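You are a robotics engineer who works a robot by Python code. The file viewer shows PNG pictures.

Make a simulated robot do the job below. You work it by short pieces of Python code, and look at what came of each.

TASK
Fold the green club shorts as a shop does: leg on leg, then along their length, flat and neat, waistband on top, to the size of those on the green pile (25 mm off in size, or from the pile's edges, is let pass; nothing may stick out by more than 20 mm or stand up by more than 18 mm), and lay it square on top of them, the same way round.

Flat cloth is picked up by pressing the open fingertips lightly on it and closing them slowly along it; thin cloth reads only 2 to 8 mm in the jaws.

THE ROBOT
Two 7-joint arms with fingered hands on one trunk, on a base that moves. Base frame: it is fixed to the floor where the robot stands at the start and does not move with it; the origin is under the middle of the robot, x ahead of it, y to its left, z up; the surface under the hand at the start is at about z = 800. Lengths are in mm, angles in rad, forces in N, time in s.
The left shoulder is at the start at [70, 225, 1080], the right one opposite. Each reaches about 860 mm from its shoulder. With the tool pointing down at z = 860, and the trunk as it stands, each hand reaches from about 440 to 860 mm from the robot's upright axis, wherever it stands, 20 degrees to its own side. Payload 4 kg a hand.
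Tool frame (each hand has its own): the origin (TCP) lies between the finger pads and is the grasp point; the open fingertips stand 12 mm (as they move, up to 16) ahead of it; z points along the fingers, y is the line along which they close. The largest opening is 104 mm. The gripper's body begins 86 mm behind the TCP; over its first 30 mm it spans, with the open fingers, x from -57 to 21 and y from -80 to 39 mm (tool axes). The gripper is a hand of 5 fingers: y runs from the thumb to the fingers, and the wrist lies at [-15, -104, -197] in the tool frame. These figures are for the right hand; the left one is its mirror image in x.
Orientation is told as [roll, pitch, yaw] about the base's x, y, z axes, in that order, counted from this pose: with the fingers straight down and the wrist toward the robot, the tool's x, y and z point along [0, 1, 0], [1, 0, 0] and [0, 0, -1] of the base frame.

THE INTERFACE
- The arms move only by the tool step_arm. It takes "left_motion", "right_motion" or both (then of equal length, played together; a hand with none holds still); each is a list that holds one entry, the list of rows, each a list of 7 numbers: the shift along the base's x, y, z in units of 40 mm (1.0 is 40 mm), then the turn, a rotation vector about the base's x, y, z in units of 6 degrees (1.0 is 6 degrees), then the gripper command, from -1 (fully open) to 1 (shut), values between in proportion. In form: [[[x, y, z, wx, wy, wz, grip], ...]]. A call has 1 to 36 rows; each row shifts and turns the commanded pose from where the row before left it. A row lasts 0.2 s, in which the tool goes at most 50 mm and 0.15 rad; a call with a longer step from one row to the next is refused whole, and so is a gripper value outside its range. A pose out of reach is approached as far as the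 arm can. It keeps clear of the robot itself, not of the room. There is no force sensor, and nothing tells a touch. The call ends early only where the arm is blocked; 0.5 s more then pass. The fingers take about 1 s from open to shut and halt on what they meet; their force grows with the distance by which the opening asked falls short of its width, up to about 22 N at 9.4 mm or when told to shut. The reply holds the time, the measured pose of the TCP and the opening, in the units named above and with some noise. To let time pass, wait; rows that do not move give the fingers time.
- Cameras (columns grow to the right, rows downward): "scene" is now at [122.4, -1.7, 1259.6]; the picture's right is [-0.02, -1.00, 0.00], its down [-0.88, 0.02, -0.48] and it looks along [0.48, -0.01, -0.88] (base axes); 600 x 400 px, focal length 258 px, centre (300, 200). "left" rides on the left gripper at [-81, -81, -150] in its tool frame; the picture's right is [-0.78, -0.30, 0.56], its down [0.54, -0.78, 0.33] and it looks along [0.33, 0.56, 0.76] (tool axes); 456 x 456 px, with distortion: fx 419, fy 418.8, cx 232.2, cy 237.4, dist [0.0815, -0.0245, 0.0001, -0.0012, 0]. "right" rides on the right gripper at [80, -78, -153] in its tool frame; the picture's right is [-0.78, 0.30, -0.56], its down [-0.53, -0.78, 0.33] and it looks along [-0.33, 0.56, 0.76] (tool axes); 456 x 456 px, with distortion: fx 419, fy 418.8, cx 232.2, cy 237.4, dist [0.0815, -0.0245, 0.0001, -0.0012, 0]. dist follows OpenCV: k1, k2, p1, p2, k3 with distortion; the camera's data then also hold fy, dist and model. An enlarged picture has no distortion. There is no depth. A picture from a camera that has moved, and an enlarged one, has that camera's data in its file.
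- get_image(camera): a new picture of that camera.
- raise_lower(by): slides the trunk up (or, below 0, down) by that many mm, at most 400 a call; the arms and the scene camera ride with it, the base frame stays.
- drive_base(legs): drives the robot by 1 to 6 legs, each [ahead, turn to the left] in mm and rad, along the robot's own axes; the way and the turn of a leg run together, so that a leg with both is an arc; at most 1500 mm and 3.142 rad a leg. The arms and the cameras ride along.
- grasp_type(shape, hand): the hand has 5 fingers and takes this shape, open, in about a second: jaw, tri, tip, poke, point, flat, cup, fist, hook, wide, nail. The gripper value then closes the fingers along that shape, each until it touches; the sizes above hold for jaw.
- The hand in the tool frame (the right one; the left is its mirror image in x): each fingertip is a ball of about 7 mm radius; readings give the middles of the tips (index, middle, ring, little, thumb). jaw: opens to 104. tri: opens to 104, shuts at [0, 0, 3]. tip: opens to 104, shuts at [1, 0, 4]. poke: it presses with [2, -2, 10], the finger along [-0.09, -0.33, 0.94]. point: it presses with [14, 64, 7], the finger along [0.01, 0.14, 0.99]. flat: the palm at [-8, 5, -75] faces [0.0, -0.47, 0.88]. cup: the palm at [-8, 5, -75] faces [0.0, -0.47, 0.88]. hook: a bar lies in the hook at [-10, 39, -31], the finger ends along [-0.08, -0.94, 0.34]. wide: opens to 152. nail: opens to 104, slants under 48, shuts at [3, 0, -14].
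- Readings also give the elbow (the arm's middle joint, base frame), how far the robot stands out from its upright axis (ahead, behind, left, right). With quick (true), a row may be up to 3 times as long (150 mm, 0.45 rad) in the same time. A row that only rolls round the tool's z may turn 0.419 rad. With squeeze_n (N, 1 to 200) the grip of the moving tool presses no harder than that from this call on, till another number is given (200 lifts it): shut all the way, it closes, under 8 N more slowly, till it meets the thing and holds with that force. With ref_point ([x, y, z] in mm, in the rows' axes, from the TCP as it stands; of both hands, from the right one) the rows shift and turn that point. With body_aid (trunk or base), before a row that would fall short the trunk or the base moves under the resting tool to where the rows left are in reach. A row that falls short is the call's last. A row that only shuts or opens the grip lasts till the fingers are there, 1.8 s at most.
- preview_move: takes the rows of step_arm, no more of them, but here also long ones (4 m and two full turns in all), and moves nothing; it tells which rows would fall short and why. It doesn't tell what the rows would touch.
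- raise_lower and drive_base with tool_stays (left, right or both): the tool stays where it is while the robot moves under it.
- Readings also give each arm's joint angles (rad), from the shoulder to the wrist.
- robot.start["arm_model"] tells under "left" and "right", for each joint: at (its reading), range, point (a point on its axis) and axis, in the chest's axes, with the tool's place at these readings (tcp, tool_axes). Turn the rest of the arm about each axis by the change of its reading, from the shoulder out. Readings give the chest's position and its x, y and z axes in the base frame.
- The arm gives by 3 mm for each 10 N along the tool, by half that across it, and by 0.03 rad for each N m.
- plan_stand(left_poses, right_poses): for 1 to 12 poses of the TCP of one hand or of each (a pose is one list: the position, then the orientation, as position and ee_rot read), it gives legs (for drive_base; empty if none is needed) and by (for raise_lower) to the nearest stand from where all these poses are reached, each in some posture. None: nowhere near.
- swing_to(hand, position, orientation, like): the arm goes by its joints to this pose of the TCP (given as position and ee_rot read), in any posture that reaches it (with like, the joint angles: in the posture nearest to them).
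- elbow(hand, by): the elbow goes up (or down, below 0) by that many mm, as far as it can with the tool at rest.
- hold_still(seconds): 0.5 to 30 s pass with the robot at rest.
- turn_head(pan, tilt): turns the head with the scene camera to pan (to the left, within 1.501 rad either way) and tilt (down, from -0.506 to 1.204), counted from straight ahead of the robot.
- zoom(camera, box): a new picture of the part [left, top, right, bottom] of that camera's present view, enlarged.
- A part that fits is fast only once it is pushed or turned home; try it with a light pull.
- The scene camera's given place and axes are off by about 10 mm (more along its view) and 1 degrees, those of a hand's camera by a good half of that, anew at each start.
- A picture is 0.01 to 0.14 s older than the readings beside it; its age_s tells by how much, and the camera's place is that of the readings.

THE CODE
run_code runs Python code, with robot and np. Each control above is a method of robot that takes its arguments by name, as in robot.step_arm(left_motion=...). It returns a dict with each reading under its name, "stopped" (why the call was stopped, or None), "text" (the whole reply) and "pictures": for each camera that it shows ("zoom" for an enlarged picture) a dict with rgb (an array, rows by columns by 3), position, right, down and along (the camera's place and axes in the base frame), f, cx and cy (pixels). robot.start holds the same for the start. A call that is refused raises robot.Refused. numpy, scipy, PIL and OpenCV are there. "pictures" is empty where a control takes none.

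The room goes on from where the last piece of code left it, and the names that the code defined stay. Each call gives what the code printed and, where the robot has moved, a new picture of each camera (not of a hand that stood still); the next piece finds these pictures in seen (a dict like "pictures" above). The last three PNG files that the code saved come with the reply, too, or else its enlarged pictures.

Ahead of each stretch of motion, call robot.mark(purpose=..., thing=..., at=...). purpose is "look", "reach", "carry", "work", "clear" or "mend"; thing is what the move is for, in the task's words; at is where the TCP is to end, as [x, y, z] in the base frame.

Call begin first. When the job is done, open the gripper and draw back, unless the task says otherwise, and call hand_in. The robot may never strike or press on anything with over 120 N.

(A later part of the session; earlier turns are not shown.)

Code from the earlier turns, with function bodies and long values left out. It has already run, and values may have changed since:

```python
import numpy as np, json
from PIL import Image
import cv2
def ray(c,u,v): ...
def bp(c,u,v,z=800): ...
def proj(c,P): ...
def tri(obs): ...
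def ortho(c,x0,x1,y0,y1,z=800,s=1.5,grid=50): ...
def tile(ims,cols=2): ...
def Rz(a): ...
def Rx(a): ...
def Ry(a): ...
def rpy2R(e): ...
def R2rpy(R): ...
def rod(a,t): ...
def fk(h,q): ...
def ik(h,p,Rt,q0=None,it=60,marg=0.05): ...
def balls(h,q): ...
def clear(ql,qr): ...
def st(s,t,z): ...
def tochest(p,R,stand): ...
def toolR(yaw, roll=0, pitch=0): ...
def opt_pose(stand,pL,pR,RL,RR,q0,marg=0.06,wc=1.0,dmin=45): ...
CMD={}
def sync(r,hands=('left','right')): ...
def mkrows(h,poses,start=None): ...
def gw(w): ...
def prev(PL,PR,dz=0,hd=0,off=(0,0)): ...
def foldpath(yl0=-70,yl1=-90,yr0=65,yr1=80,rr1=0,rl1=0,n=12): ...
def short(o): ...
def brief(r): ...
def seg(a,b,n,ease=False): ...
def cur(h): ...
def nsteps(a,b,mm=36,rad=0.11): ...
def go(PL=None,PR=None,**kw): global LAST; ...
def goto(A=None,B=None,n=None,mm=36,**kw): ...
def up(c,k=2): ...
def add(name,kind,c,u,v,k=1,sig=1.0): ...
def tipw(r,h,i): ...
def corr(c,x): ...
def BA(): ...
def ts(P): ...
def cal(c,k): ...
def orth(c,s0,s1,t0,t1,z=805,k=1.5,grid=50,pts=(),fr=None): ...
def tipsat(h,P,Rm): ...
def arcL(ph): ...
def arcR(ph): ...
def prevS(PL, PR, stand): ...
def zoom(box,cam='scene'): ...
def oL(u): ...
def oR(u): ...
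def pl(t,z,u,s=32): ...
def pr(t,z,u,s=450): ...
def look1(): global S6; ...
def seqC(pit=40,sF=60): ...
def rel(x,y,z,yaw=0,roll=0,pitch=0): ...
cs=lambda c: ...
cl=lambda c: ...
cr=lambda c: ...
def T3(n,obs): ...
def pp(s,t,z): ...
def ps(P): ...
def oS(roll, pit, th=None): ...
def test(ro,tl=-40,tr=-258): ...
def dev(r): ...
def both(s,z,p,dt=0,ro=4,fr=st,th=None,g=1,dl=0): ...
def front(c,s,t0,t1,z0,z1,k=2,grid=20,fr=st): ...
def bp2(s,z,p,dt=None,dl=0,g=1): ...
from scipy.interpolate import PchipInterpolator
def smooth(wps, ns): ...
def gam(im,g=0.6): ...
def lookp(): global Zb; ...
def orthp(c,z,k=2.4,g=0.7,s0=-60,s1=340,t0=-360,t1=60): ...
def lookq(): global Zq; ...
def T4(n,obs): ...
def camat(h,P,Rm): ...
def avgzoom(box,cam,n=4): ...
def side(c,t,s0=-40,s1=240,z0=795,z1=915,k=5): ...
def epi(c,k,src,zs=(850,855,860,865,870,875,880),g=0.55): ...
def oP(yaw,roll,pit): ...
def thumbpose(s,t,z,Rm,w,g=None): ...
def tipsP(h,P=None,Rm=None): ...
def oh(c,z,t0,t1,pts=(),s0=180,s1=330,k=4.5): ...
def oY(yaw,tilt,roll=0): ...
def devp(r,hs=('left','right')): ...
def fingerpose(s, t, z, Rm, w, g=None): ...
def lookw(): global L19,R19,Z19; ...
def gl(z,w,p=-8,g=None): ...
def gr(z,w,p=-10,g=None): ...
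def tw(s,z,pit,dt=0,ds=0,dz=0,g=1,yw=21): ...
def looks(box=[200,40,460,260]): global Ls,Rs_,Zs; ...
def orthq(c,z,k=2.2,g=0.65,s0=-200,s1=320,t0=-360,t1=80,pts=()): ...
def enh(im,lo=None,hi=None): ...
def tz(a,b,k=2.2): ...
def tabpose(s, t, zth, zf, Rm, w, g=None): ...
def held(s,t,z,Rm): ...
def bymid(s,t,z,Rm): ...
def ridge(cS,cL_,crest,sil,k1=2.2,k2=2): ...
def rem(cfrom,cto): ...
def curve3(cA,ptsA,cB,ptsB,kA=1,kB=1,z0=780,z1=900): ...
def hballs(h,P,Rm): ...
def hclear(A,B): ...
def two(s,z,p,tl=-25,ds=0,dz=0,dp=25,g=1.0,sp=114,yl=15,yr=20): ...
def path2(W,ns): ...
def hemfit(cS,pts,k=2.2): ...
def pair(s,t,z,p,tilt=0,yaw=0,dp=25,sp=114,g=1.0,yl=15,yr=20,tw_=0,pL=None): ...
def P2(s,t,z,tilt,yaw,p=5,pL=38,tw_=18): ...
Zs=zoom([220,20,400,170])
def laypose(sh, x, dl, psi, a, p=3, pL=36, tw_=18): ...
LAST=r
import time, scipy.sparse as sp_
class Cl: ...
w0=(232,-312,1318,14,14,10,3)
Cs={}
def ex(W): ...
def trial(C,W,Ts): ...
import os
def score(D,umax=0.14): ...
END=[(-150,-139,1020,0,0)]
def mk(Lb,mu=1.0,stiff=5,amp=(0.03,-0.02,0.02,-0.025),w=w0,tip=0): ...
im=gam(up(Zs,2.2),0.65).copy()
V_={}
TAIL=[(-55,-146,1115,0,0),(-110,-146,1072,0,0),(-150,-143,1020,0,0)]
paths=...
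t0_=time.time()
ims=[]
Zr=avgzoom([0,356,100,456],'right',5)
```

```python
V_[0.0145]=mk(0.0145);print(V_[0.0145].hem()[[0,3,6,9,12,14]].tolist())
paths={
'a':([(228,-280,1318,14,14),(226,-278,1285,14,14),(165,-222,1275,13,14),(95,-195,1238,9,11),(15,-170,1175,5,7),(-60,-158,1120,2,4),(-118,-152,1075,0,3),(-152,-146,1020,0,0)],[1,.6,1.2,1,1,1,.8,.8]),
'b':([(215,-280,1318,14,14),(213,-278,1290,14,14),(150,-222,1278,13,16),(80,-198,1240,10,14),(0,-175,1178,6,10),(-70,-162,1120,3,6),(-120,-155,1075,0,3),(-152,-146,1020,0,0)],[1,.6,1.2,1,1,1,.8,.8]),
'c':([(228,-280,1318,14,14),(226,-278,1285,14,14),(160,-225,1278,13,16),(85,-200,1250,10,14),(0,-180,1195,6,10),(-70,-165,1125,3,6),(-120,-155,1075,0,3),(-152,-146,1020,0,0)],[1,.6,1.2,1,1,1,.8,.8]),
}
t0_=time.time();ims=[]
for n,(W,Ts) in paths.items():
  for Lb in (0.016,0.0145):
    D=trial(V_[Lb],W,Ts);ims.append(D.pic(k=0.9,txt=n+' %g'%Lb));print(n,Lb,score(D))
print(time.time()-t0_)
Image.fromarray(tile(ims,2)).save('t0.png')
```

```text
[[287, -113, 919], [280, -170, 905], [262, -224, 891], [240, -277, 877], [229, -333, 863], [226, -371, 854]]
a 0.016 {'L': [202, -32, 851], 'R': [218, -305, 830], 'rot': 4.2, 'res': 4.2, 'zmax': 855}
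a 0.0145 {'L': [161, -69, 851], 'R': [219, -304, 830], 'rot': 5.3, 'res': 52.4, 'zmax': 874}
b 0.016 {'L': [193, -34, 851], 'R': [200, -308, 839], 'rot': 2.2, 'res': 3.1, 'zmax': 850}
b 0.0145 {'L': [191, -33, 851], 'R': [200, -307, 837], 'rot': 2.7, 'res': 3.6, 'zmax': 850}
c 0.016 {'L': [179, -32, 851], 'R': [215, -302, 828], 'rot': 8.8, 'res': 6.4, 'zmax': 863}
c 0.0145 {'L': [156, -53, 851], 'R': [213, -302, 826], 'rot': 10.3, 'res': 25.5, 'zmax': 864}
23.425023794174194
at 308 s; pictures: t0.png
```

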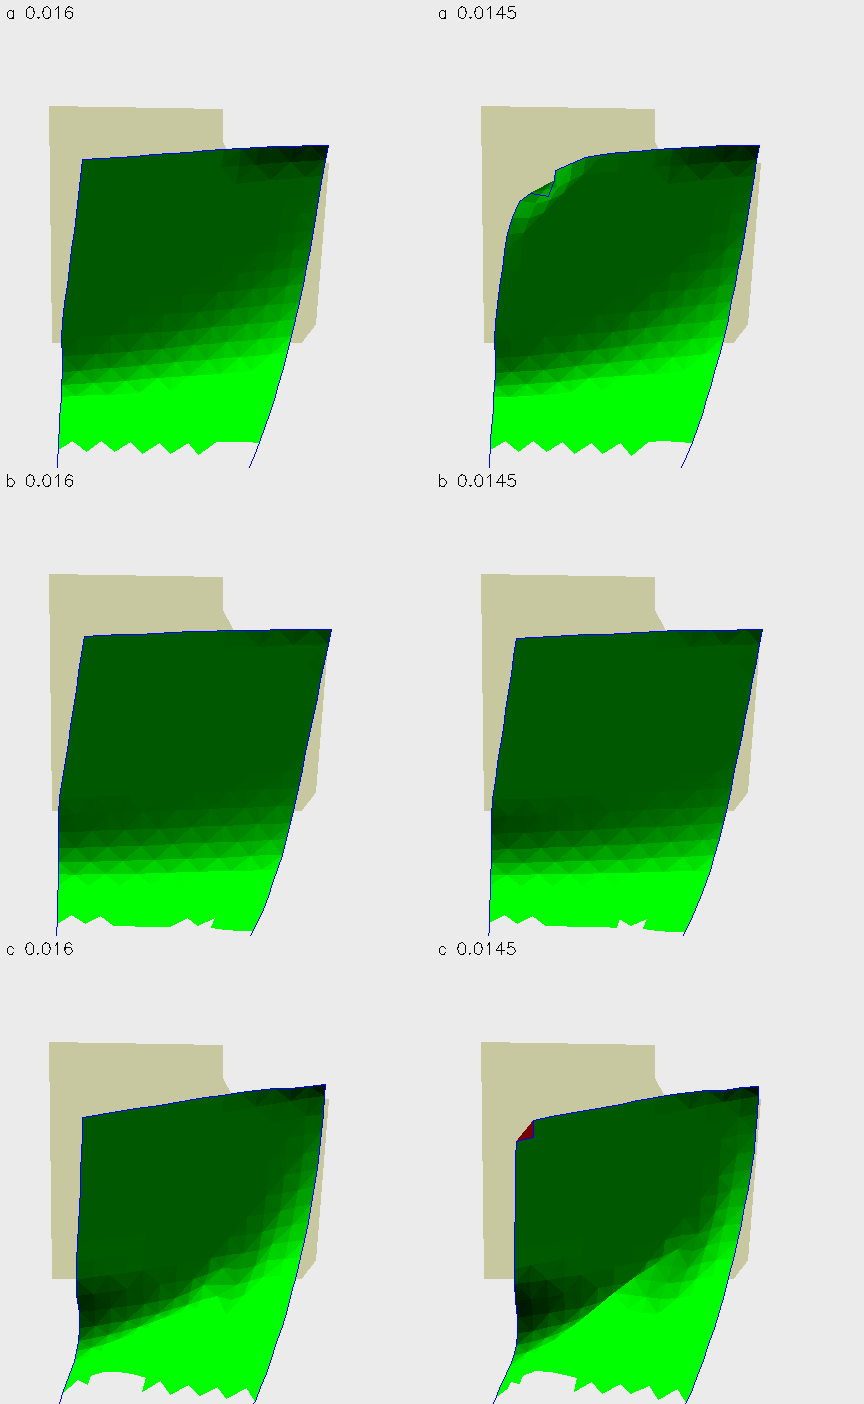

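```python
W=[P2(220,-296,1285,15,14,p=3),P2(203,-272,1275,15,14,p=3)]
PL,PR=path2(W,[4,4])
o=prev(PL,PR);print(short(o))
if 'every row' in o['text']:
    robot.mark(purpose='carry',thing='green club shorts',at=[float(x) for x in PR[-1][0]])
    r=go(PL,PR);brief(r)
    looks([260,65,410,185])
```

```text
every row is in reach
t 309.8 stop None base [-174.0, -214.6, -0.594] chest [-175.2, -216.9, 1301.7]
  left [361.4, -652.3, 1308.4] [0.414, -0.56, -1.086] w 0.0 tips [[-7.5, 7.0, 5.3], [10.7, 4.8, 4.8], [27.6, -0.2, 1.4], [43.1, 2.1, -12.3], [-1.4, -9.2, 3.8]] q [1.555, 0.119, -1.204, 1.45, 0.377, -1.325, 0.728] el [293.0, -236.0, 1304.0]
  right [301.1, -744.0, 1279.3] [0.272, -0.243, 0.044] w 2.7 tips [[8.0, 10.7, 4.7], [-11.9, 8.3, 4.3], [-28.7, 3.1, 0.1], [-41.9, 5.5, -11.5], [2.0, -3.3, 1.2]] q [1.405, 0.536, -0.702, 1.112, 1.473, -1.354, -0.145] el [-91.0, -734.0, 1269.0]
at 310 s; pictures: scene, right, left, t0.png, t1.png
```

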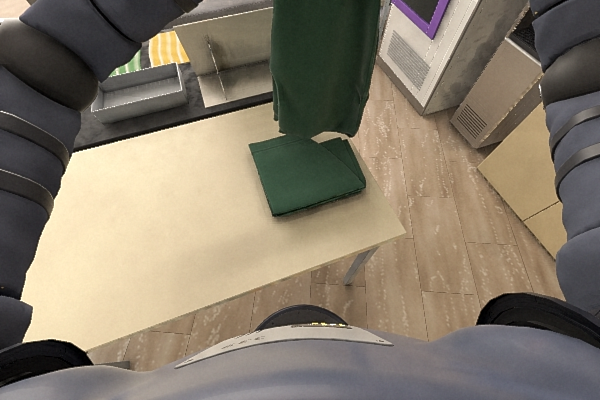

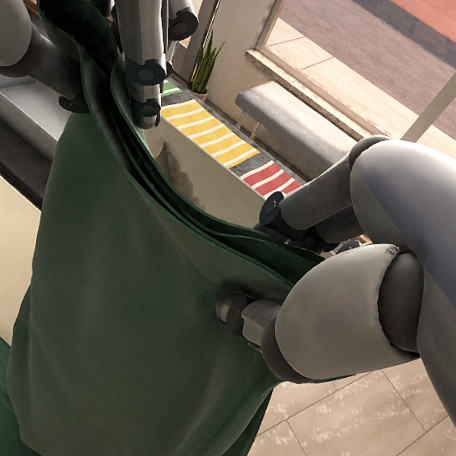

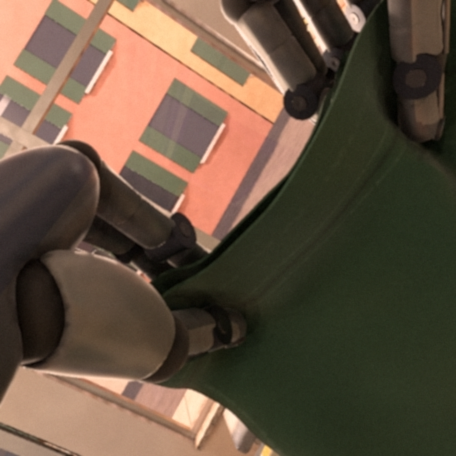

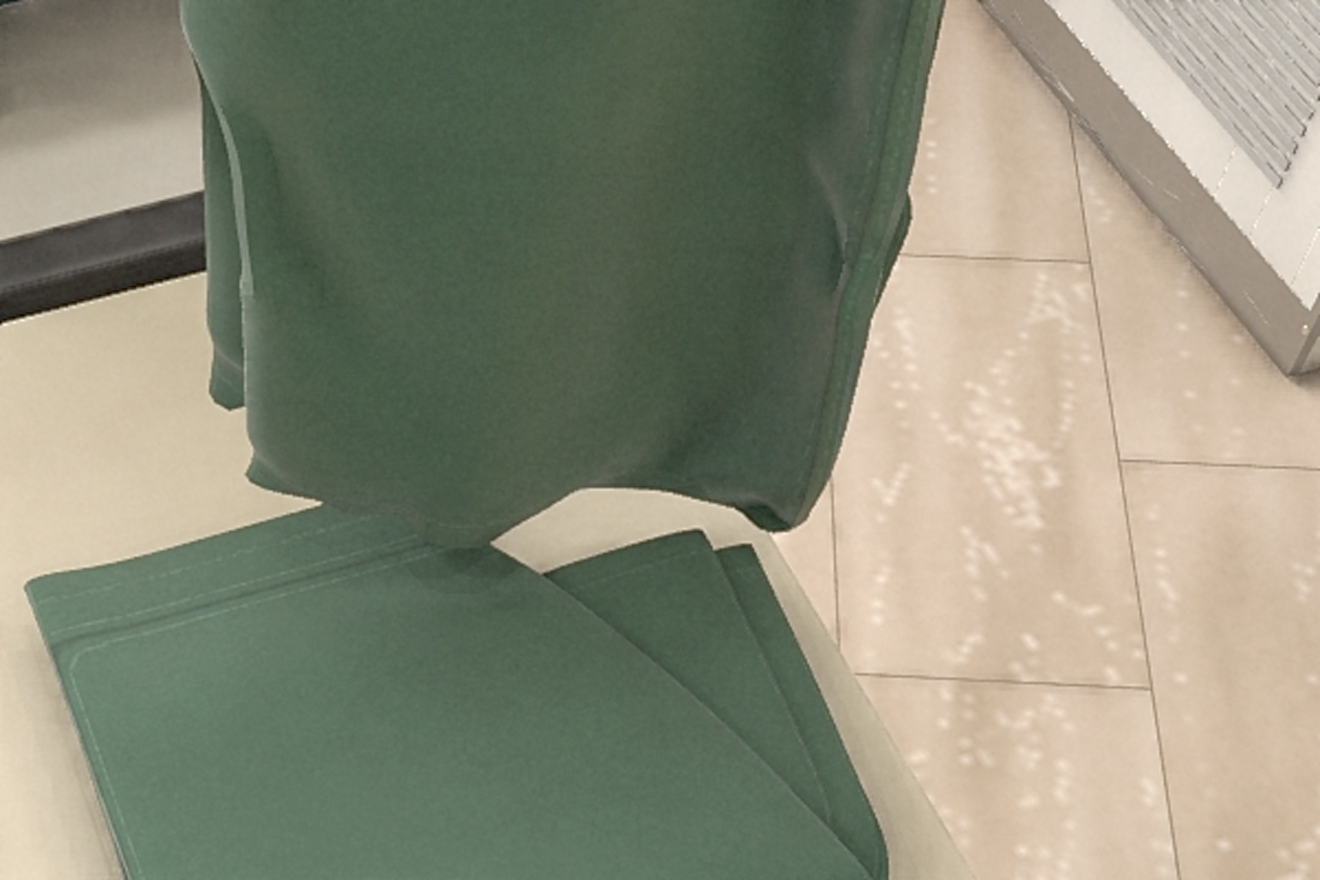

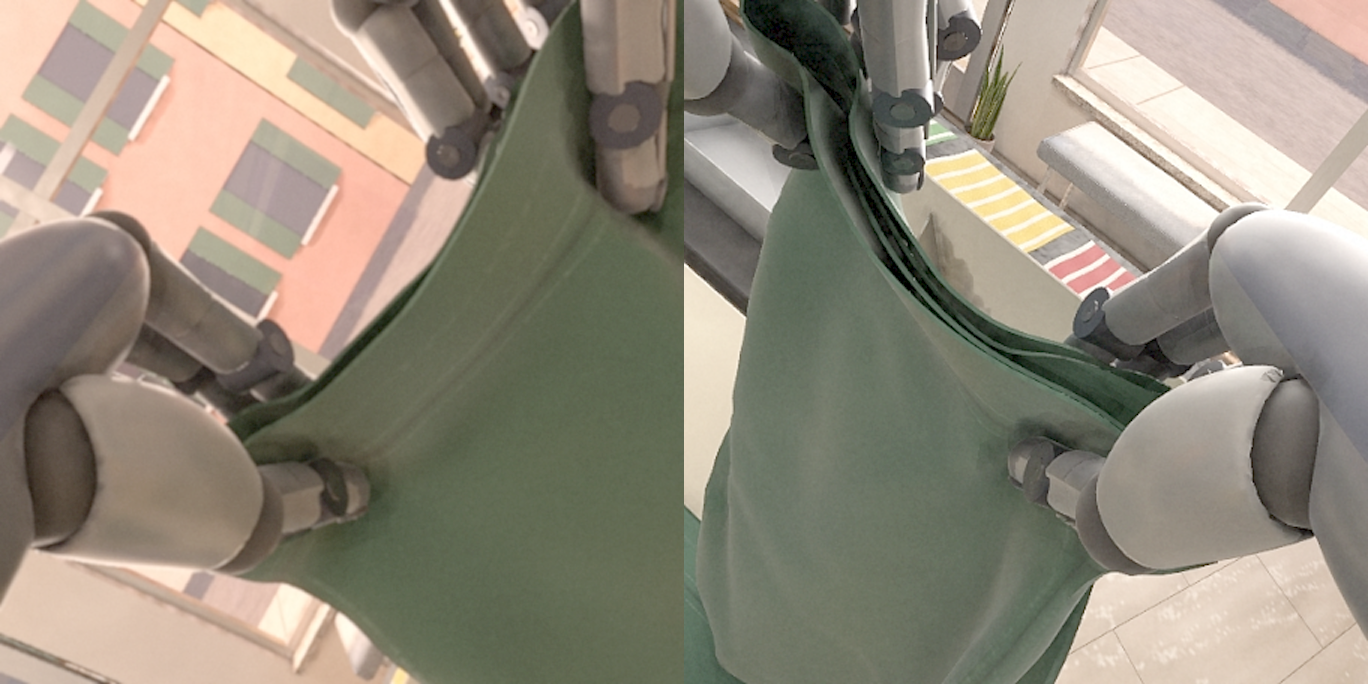

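```python
for n,p,zs in(('Rc',(785,530),(830,845)),('arch',(590,488),(835,850)),('belly',(470,548),(850,862)),('L',(250,478),(875,890)),('Lin',(225,405),(875,890))):
    print(n,[np.round(ps(bp(Zs,p[0]/2.2,p[1]/2.2,z))).tolist() for z in zs])
W=[P2(188,-256,1265,15,15,p=3),P2(142,-220,1259,14,16,p=3)]
PL,PR=path2(W,[3,6])
o=prev(PL,PR);print(short(o))
if 'every row' in o['text']:
    r=go(PL,PR);brief(r)
    looks([250,75,400,195])
```

```text
Rc [[188.0, -338.0, 830.0], [176.0, -329.0, 845.0]]
arch [[237.0, -263.0, 835.0], [225.0, -256.0, 850.0]]
belly [[211.0, -193.0, 850.0], [201.0, -189.0, 862.0]]
L [[259.0, -110.0, 875.0], [245.0, -106.0, 890.0]]
Lin [[304.0, -113.0, 875.0], [289.0, -109.0, 890.0]]
every row is in reach
t 314.2 stop None base [-174.0, -214.6, -0.594] chest [-175.3, -217.0, 1301.1]
  left [324.5, -584.2, 1290.4] [0.393, -0.569, -1.113] w 0.0 tips [[-7.5, 7.0, 5.3], [10.7, 4.8, 4.8], [27.6, -0.2, 1.4], [43.1, 2.1, -12.3], [-1.4, -9.2, 3.8]] q [1.485, 0.295, -1.189, 1.831, 0.382, -1.461, 0.803] el [318.0, -183.0, 1281.0]
  right [261.1, -675.2, 1263.2] [0.258, -0.234, 0.017] w 2.7 tips [[8.0, 10.7, 4.7], [-11.9, 8.3, 4.3], [-28.7, 3.1, 0.1], [-41.9, 5.5, -11.5], [2.0, -3.3, 1.2]] q [1.269, 0.654, -0.698, 1.559, 1.407, -1.328, 0.171] el [-132.0, -747.0, 1236.0]
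at 314 s; pictures: scene, right, left, t0.png, t1.png
```

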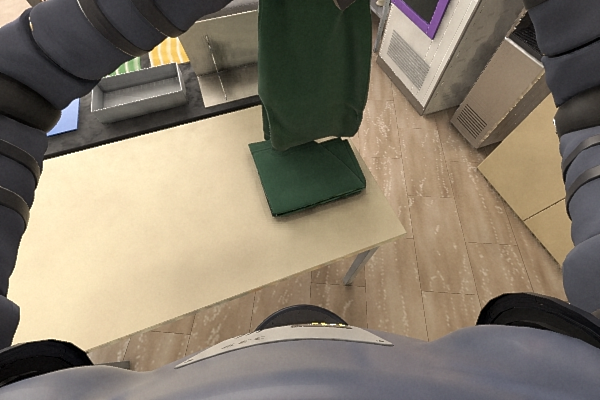

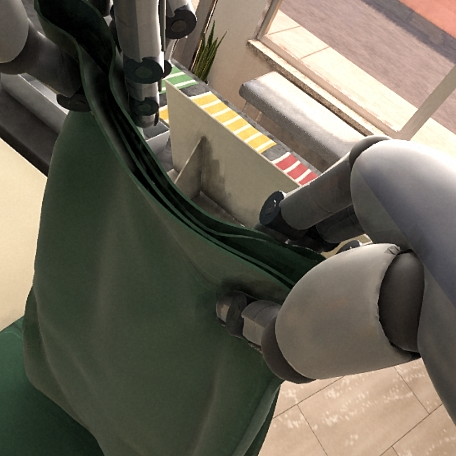

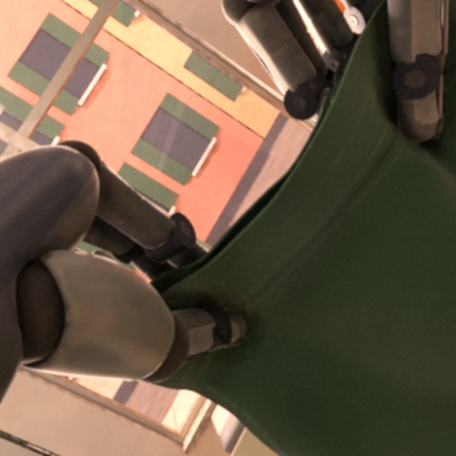

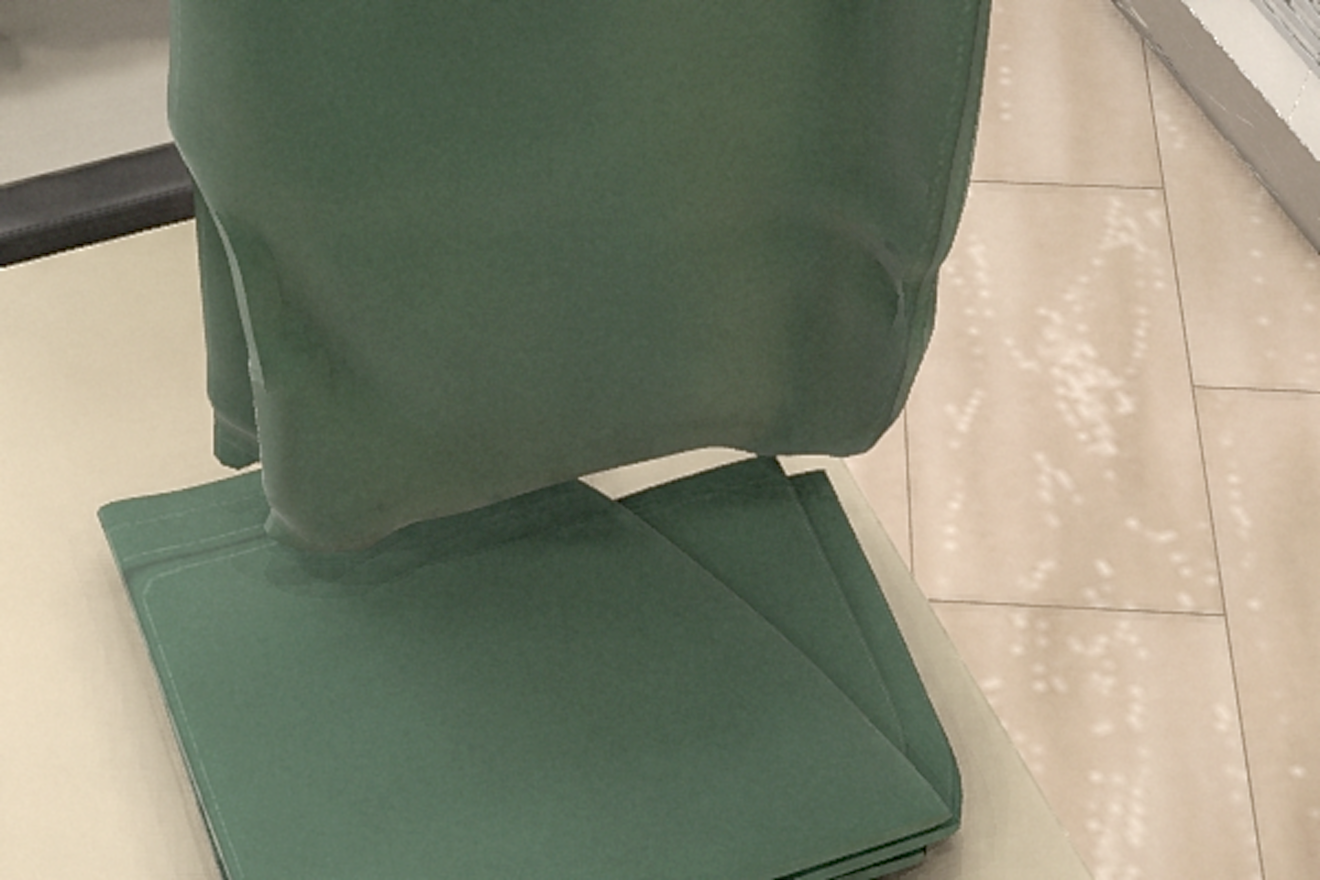

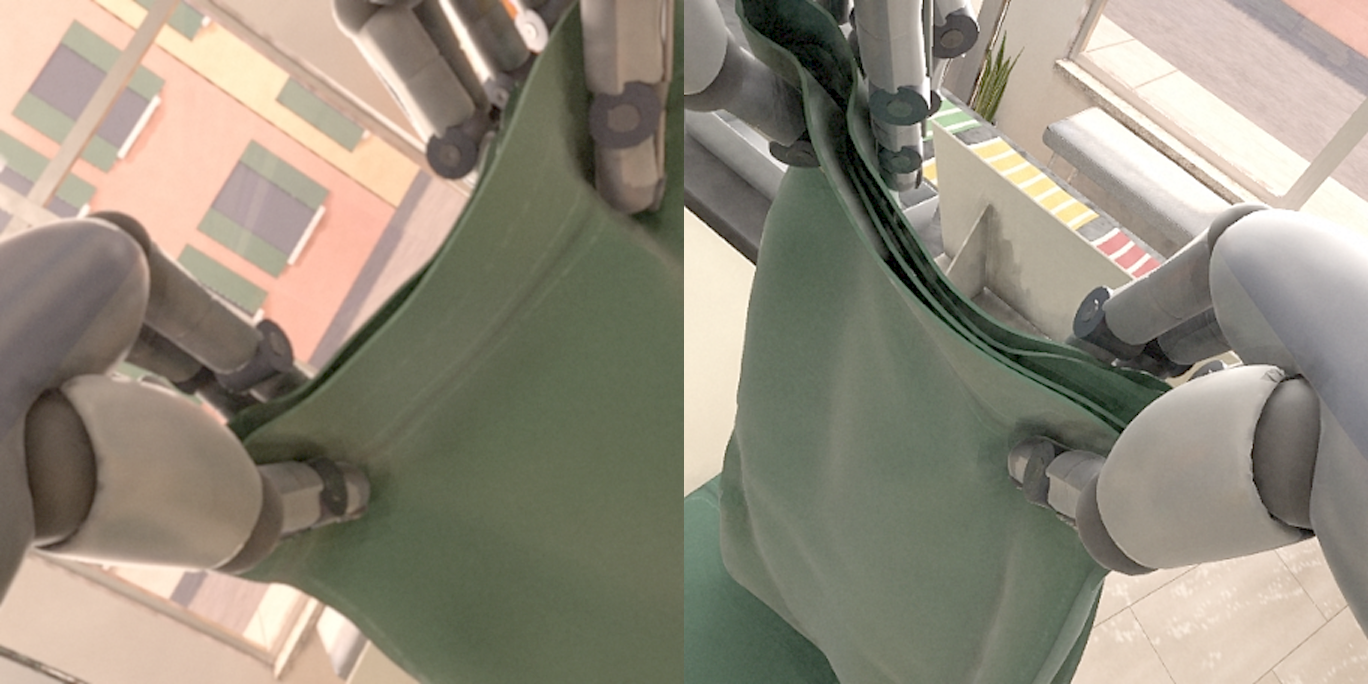

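```python
Z=avgzoom([310,105,380,155],'scene',8)
Image.fromarray(gam(up(Z,2.2),0.5)).save('t0.png')
Z2=avgzoom([258,110,328,160],'scene',8)
Image.fromarray(gam(up(Z2,2.2),0.5)).save('t1.png')
Z3=avgzoom([0,256,200,456],'right',6)
Image.fromarray(gam(up(Z3,2),0.5)).save('t2.png')
for n,p,zs in(('Rc',(870,455),(830,850,870)),('arch',(715,448),(830,850,870)),('belly',(560,483),(850,862,875)),('L0',(330,553),(850,860)),('L',(266,530),(850,865)),('Lin',(228,465),(860,875))):
    print(n,[np.round(ps(bp(Zs,p[0]/2.2,p[1]/2.2,z))).tolist() for z in zs])
```

```text
Rc [[186.0, -343.0, 830.0], [171.0, -332.0, 850.0], [156.0, -320.0, 870.0]]
arch [[214.0, -279.0, 830.0], [198.0, -269.0, 850.0], [182.0, -260.0, 870.0]]
belly [[203.0, -198.0, 850.0], [193.0, -194.0, 862.0], [183.0, -189.0, 875.0]]
L0 [[201.0, -92.0, 850.0], [193.0, -90.0, 860.0]]
L [[222.0, -70.0, 850.0], [209.0, -68.0, 865.0]]
Lin [[254.0, -64.0, 860.0], [240.0, -62.0, 875.0]]
at 316 s; pictures: t0.png, t1.png, t2.png
```

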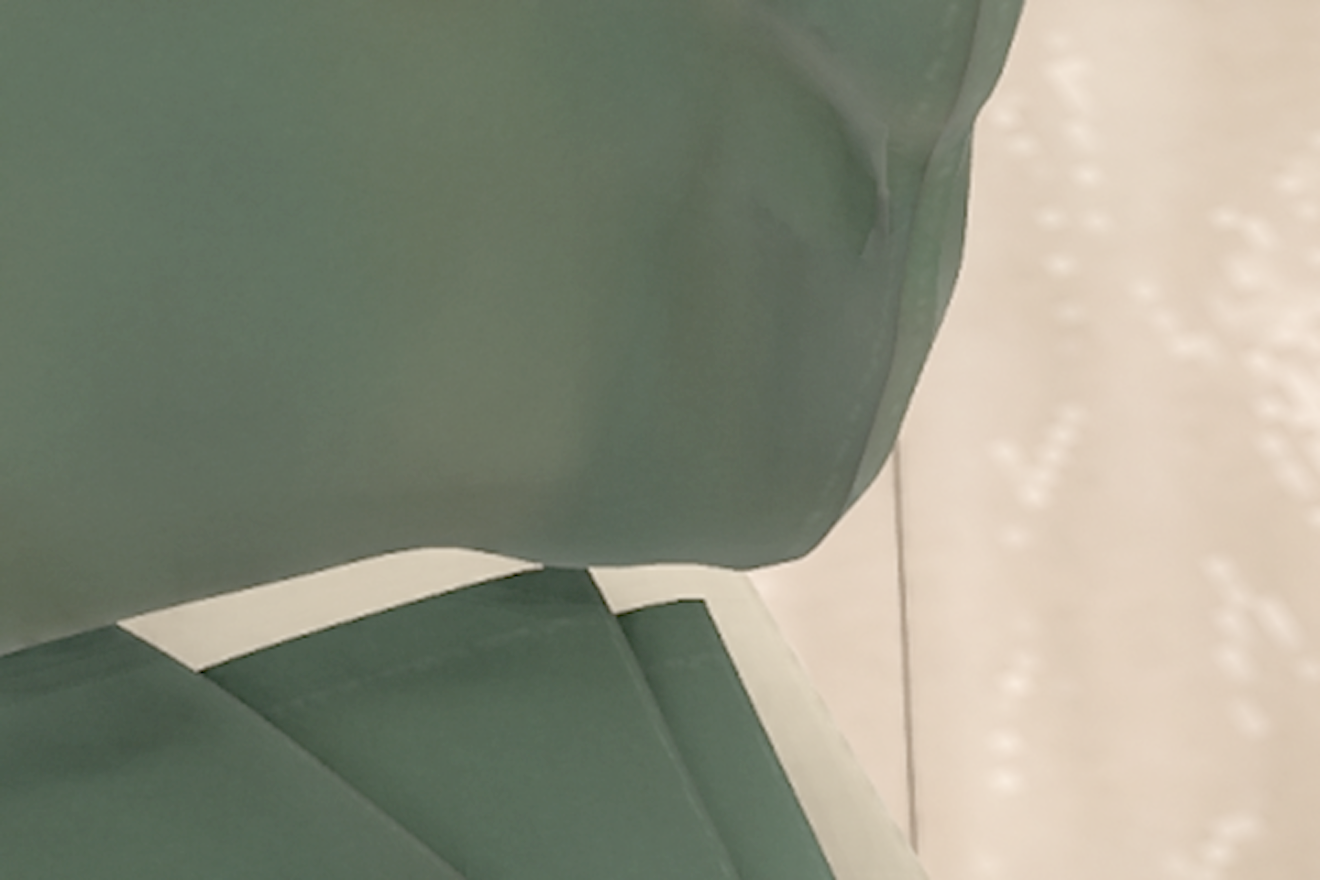

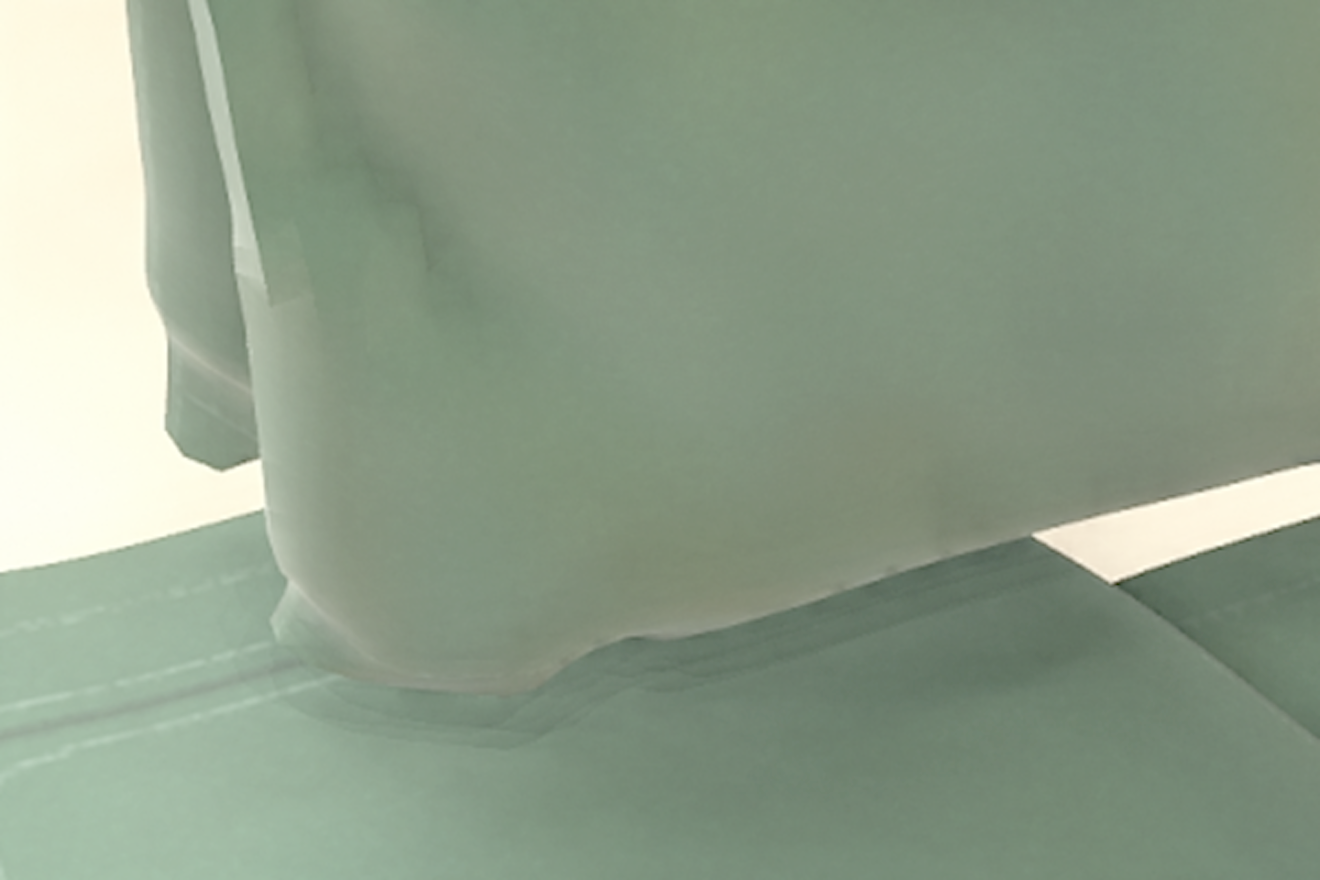

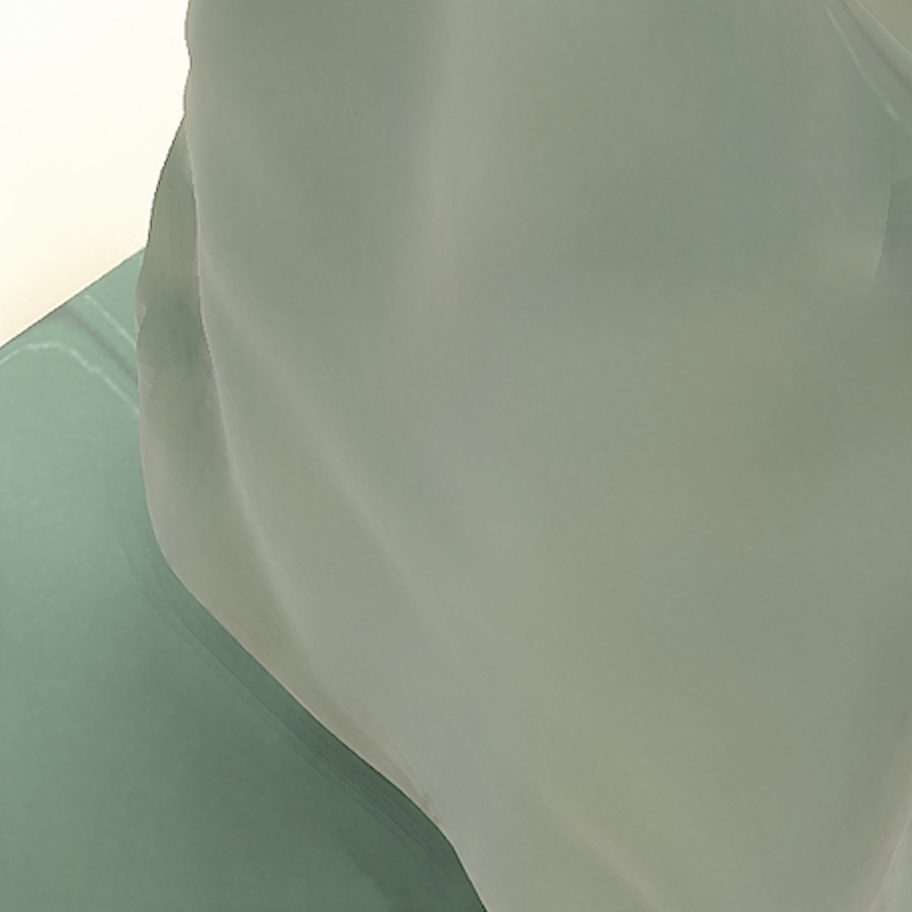

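```python
W=[P2(88,-188,1238,11.5,15,p=3)]
PL,PR=path2(W,[6])
o=prev(PL,PR);print(short(o))
if 'every row' in o['text']:
    r=go(PL,PR);brief(r)
    looks([245,85,395,205])
```

```text
every row is in reach
t 317.3 stop None base [-174.0, -214.6, -0.594] chest [-175.6, -216.9, 1303.1]
  left [283.4, -534.1, 1264.2] [0.351, -0.588, -1.075] w 0.0 tips [[-7.5, 7.0, 5.3], [10.9, 6.5, 4.6], [27.6, -0.2, 1.4], [43.1, 2.1, -12.3], [-1.4, -9.2, 3.8]] q [1.419, 0.372, -1.21, 2.098, 0.326, -1.613, 0.93] el [324.0, -158.0, 1263.0]
  right [220.4, -626.7, 1241.3] [0.223, -0.211, 0.037] w 2.7 tips [[8.0, 10.7, 4.7], [-11.9, 8.3, 4.3], [-28.7, 3.1, 0.1], [-41.9, 5.5, -11.5], [2.0, -3.3, 1.2]] q [1.189, 0.742, -0.71, 1.838, 1.368, -1.325, 0.337] el [-163.0, -753.0, 1223.0]
at 317 s; pictures: scene, right, left, t0.png, t1.png
```

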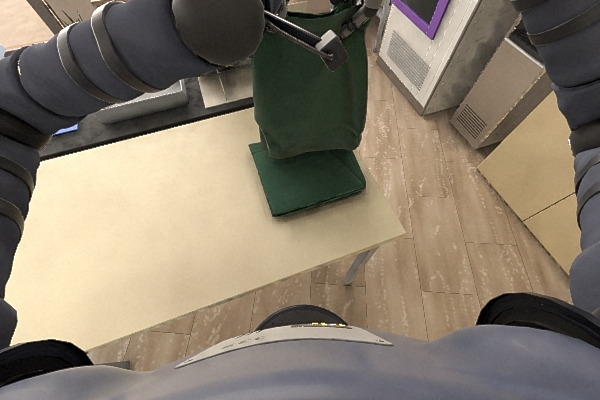

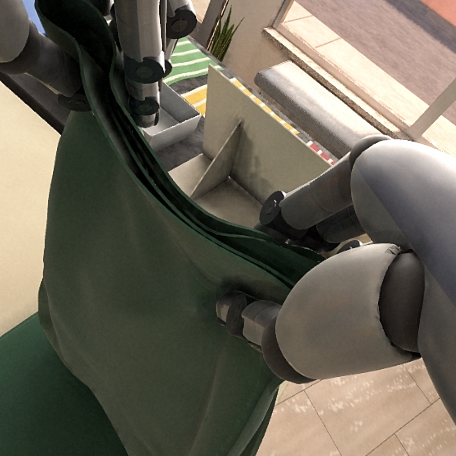

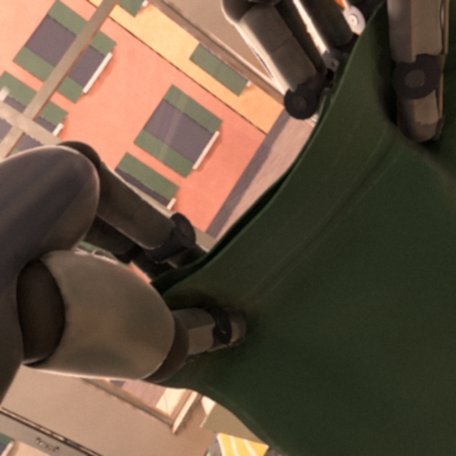

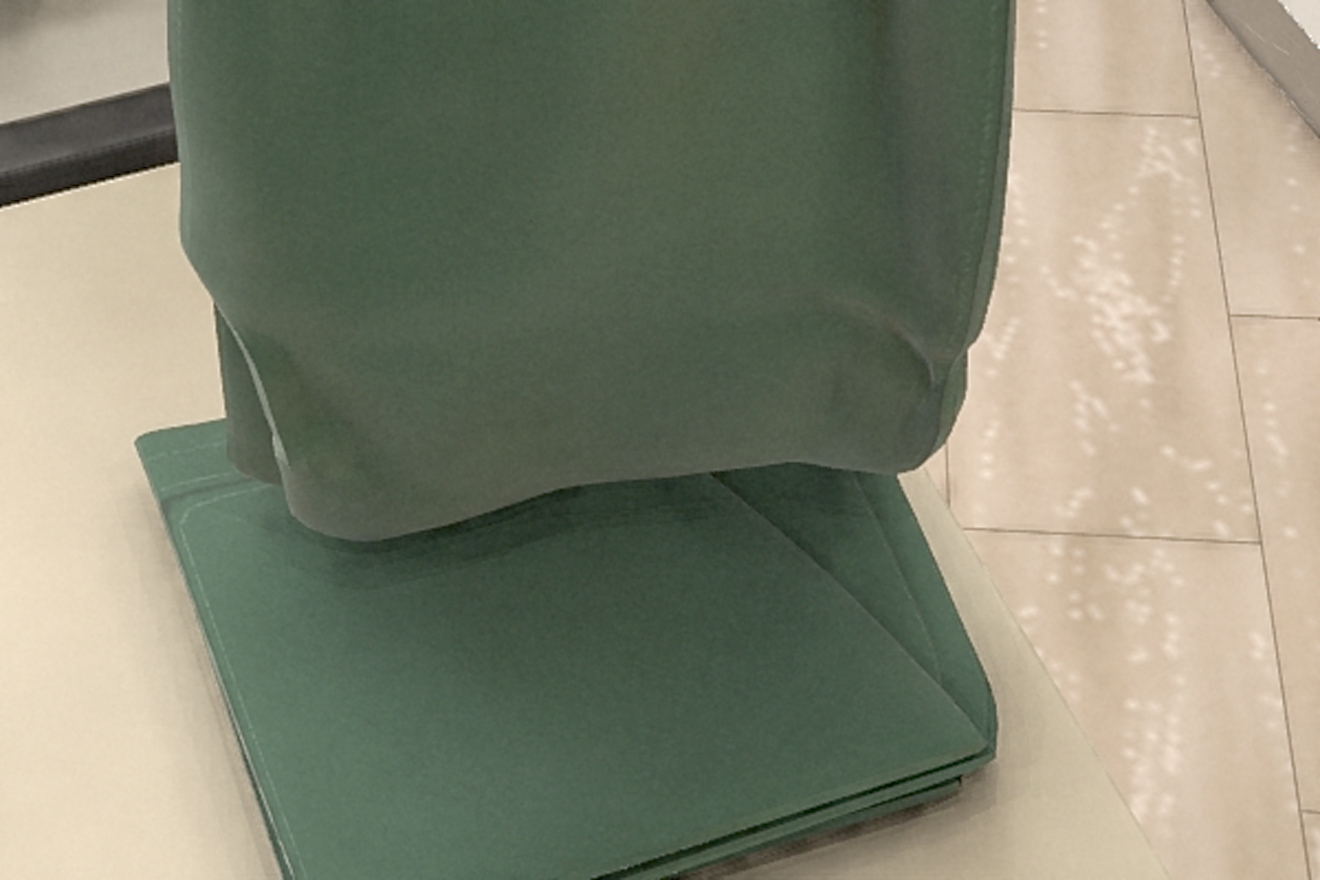

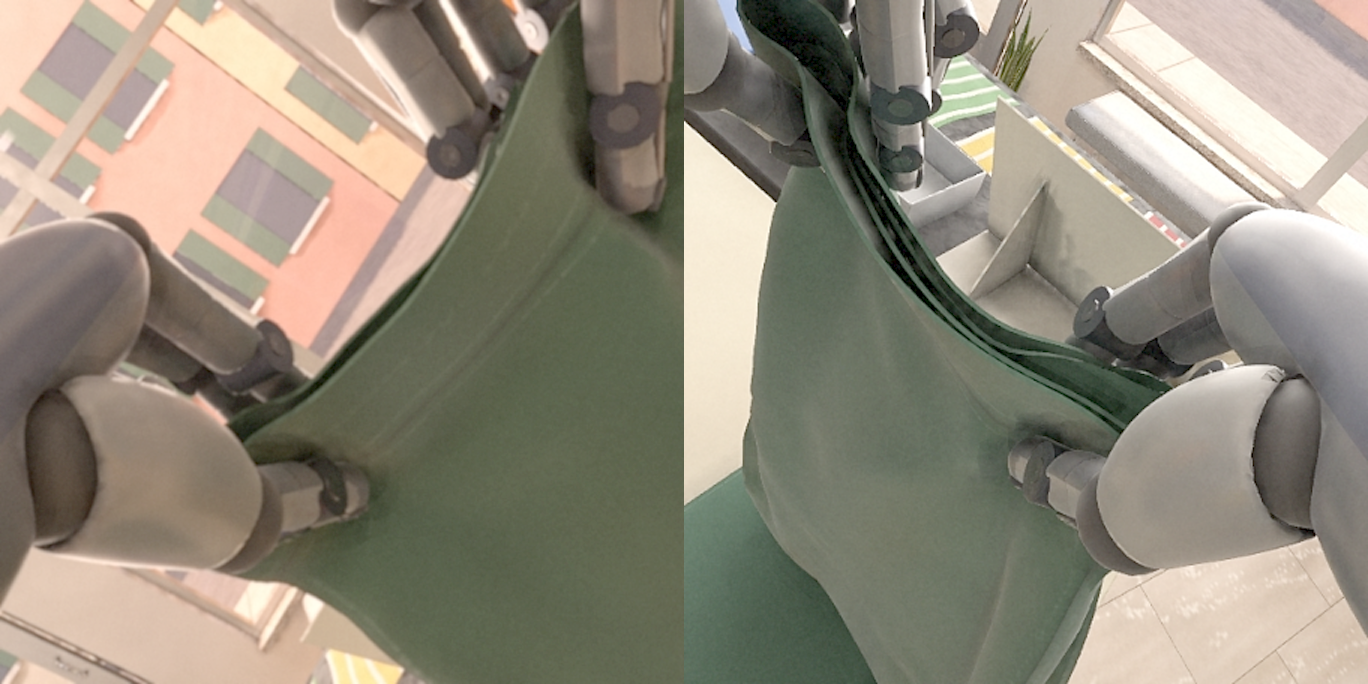

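```python
W=[pair(5,-163,1175,0,6,9,tw_=12,pL=32)]
PL,PR=path2(W,[8])
print(min(hclear(a,b)[0] for a,b in zip(PL,PR)))
o=prev(PL,PR);print(short(o))
if 'every row' in o['text']:
    r=go(PL,PR);brief(r)
    looks([235,95,400,215])
```

```text
61
every row is in reach
t 320.6 stop None base [-174.0, -214.6, -0.594] chest [-175.4, -217.2, 1301.6]
  left [204.2, -475.3, 1191.1] [0.199, -0.527, -0.873] w 0.0 tips [[-7.5, 7.0, 5.3], [10.9, 6.5, 4.6], [27.6, -0.2, 1.4], [43.1, 2.1, -12.3], [-1.4, -9.2, 3.8]] q [1.272, 0.293, -1.309, 2.358, 0.201, -1.988, 1.19] el [307.0, -178.0, 1212.0]
  right [151.3, -575.6, 1179.3] [0.171, -0.094, 0.059] w 2.7 tips [[8.0, 10.7, 4.7], [-11.9, 8.3, 4.3], [-28.7, 3.1, 0.1], [-41.9, 5.5, -11.5], [2.0, -3.3, 1.2]] q [1.07, 0.852, -0.749, 2.155, 1.307, -1.372, 0.515] el [-205.0, -756.0, 1205.0]
at 321 s; pictures: scene, right, left, t0.png, t1.png
```

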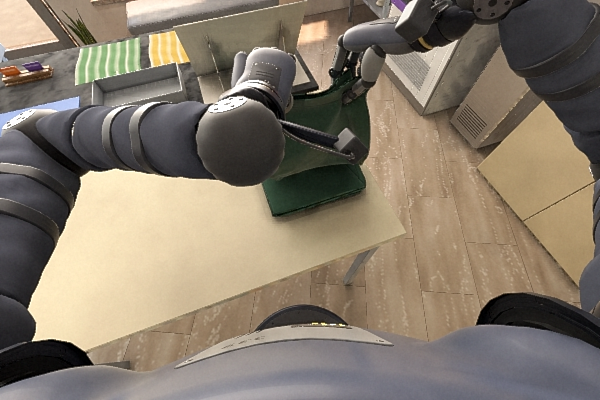

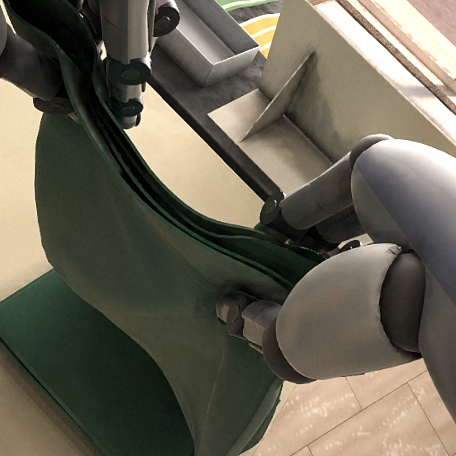

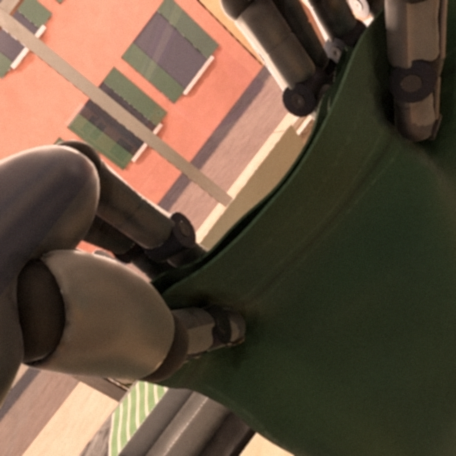

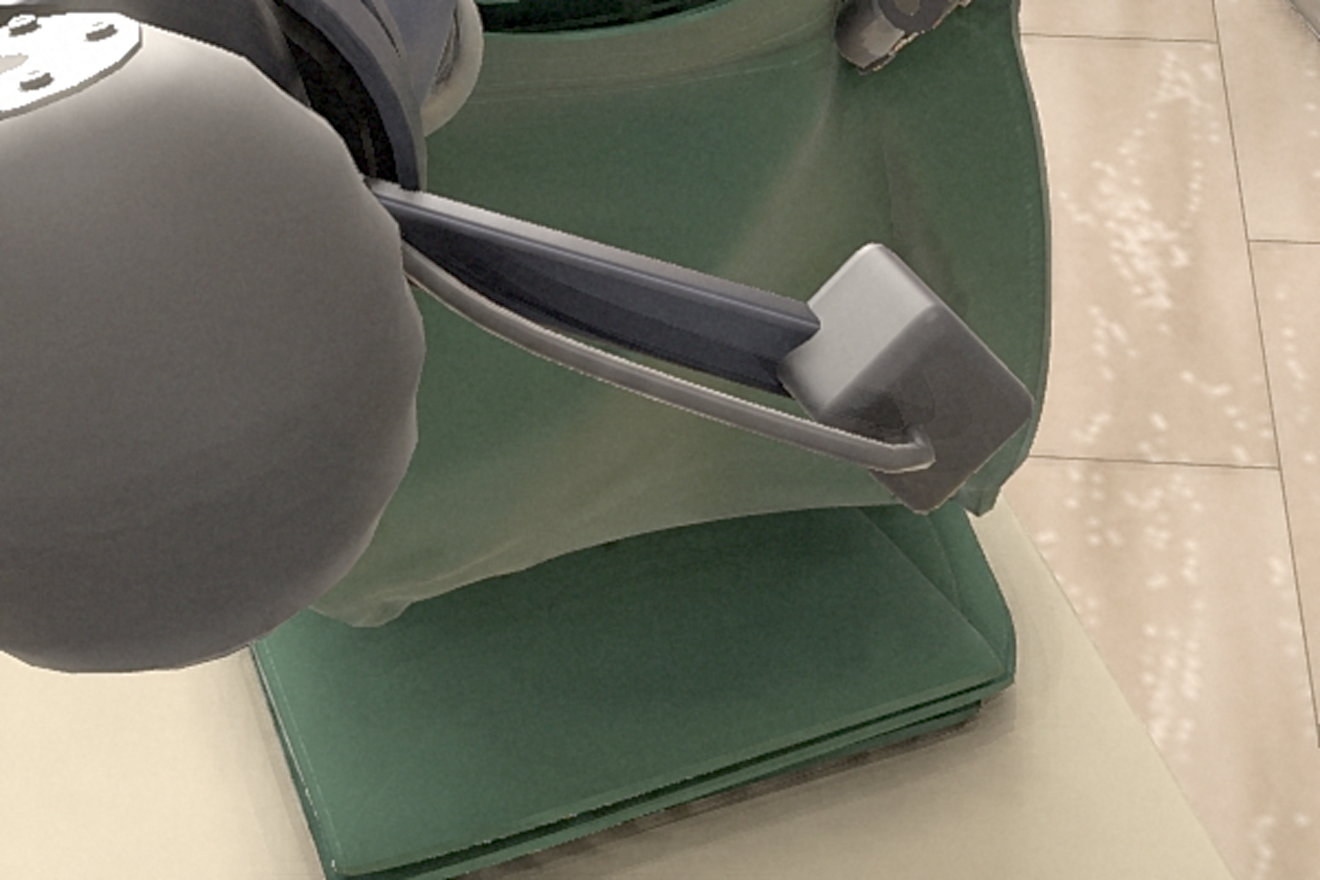

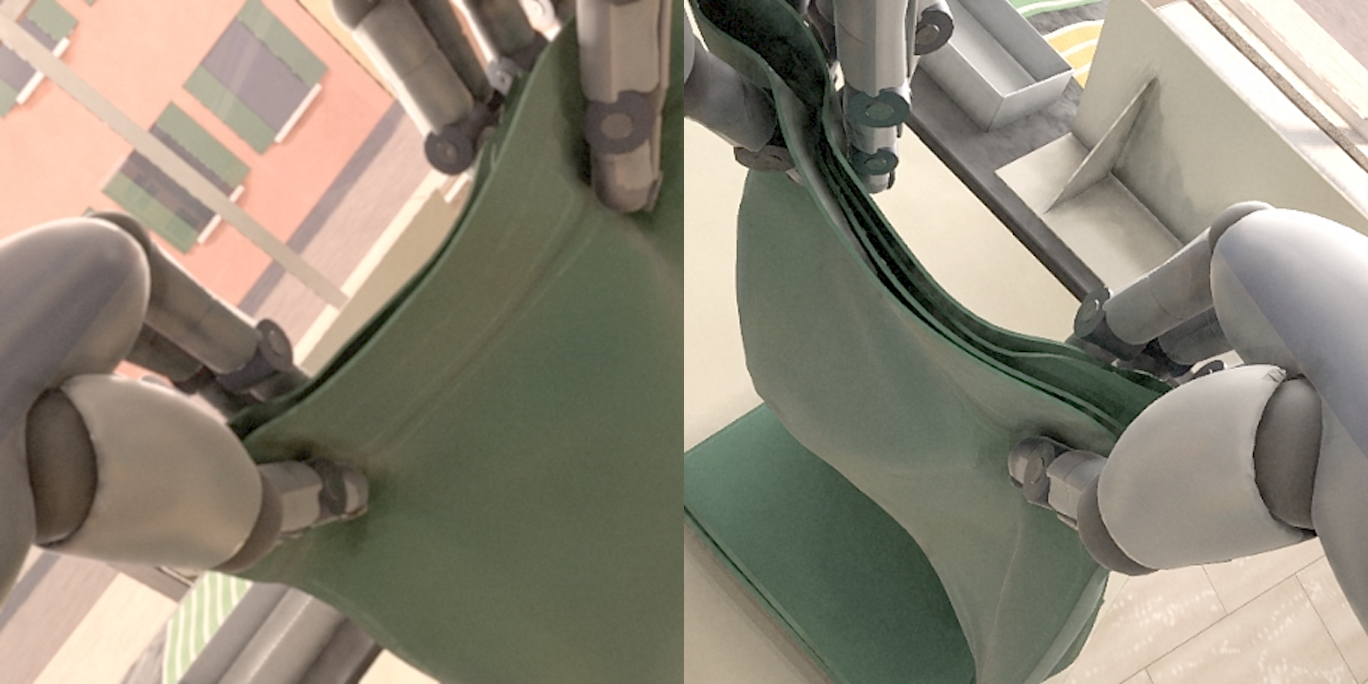

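```python
sil=[(310,610),(360,627),(415,603),(500,575),(600,545),(750,512),(870,505),(985,515),(1030,455),(1050,300),(1045,150),(1020,20)]
for p in sil[:8]: print(p,np.round(ps(bp(Zs,p[0]/2.2,p[1]/2.2,860))))
# model in the old pile frame: hands = told + (8,9); pinch 14 mm deeper = hands 14 higher
def tm(s,t,z,tilt,yaw,tw=10,p=3,dz=14): return (s-5+8,t+1+9,z+4+dz,tilt,yaw,tw,p)
done=[tm(220,-296,1285,15,14),tm(203,-272,1275,15,14),tm(188,-256,1265,15,15),tm(142,-220,1259,14,16),tm(88,-188,1238,11.5,15),tm(5,-163,1175,6,9)]
im=gam(up(Zs,2.2),0.65).copy();imr=gam(up(Rs_,2),0.55).copy();NOW={}
for Lb,col in((0.016,(255,0,0)),(0.02,(0,0,255))):
    if Lb not in V_:V_[Lb]=mk(Lb)
    D=V_[Lb].copy();D.run(done,[.8,.8,.6,1.2,1.2,1.6]);D.run([done[-1]],[.5]);NOW[Lb]=D;print(Lb,score(D,0.06))
    x=D.x*1000+[-8,-9,0]
    for e in[x[i*D.nv:(i+1)*D.nv] for i in range(0,10)]+[x[D.nv-1::D.nv],x[::D.nv]]:
        Pw=np.array([pp(*p) for p in e])
        if Lb==0.016:
            cv2.polylines(im,[(proj(Zs,Pw)*2.2).astype(np.int32)],False,col,1);cv2.polylines(imr,[(proj(Rs_,Pw)*2).astype(np.int32)],False,col,1)
Image.fromarray(im).save('t0.png');Image.fromarray(imr).save('t1.png')
```

```text
(310, 610) [106. -31. 860.]
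(360, 627) [ 92. -47. 860.]
(415, 603) [ 95. -71. 860.]
(500, 575) [  96. -107.  860.]
(600, 545) [  96. -149.  860.]
(750, 512) [  90. -212.  860.]
(870, 505) [  76. -259.  860.]
(985, 515) [  56. -301.  860.]
0.016 {'L': [151, -37, 851], 'R': [200, -285, 845], 'rot': 5.2, 'res': 35.2, 'zmax': 874}
0.02 {'L': [178, -5, 851], 'R': [205, -278, 844], 'rot': 6.0, 'res': 1.4, 'zmax': 853}
at 321 s; pictures: t0.png, t1.png
```

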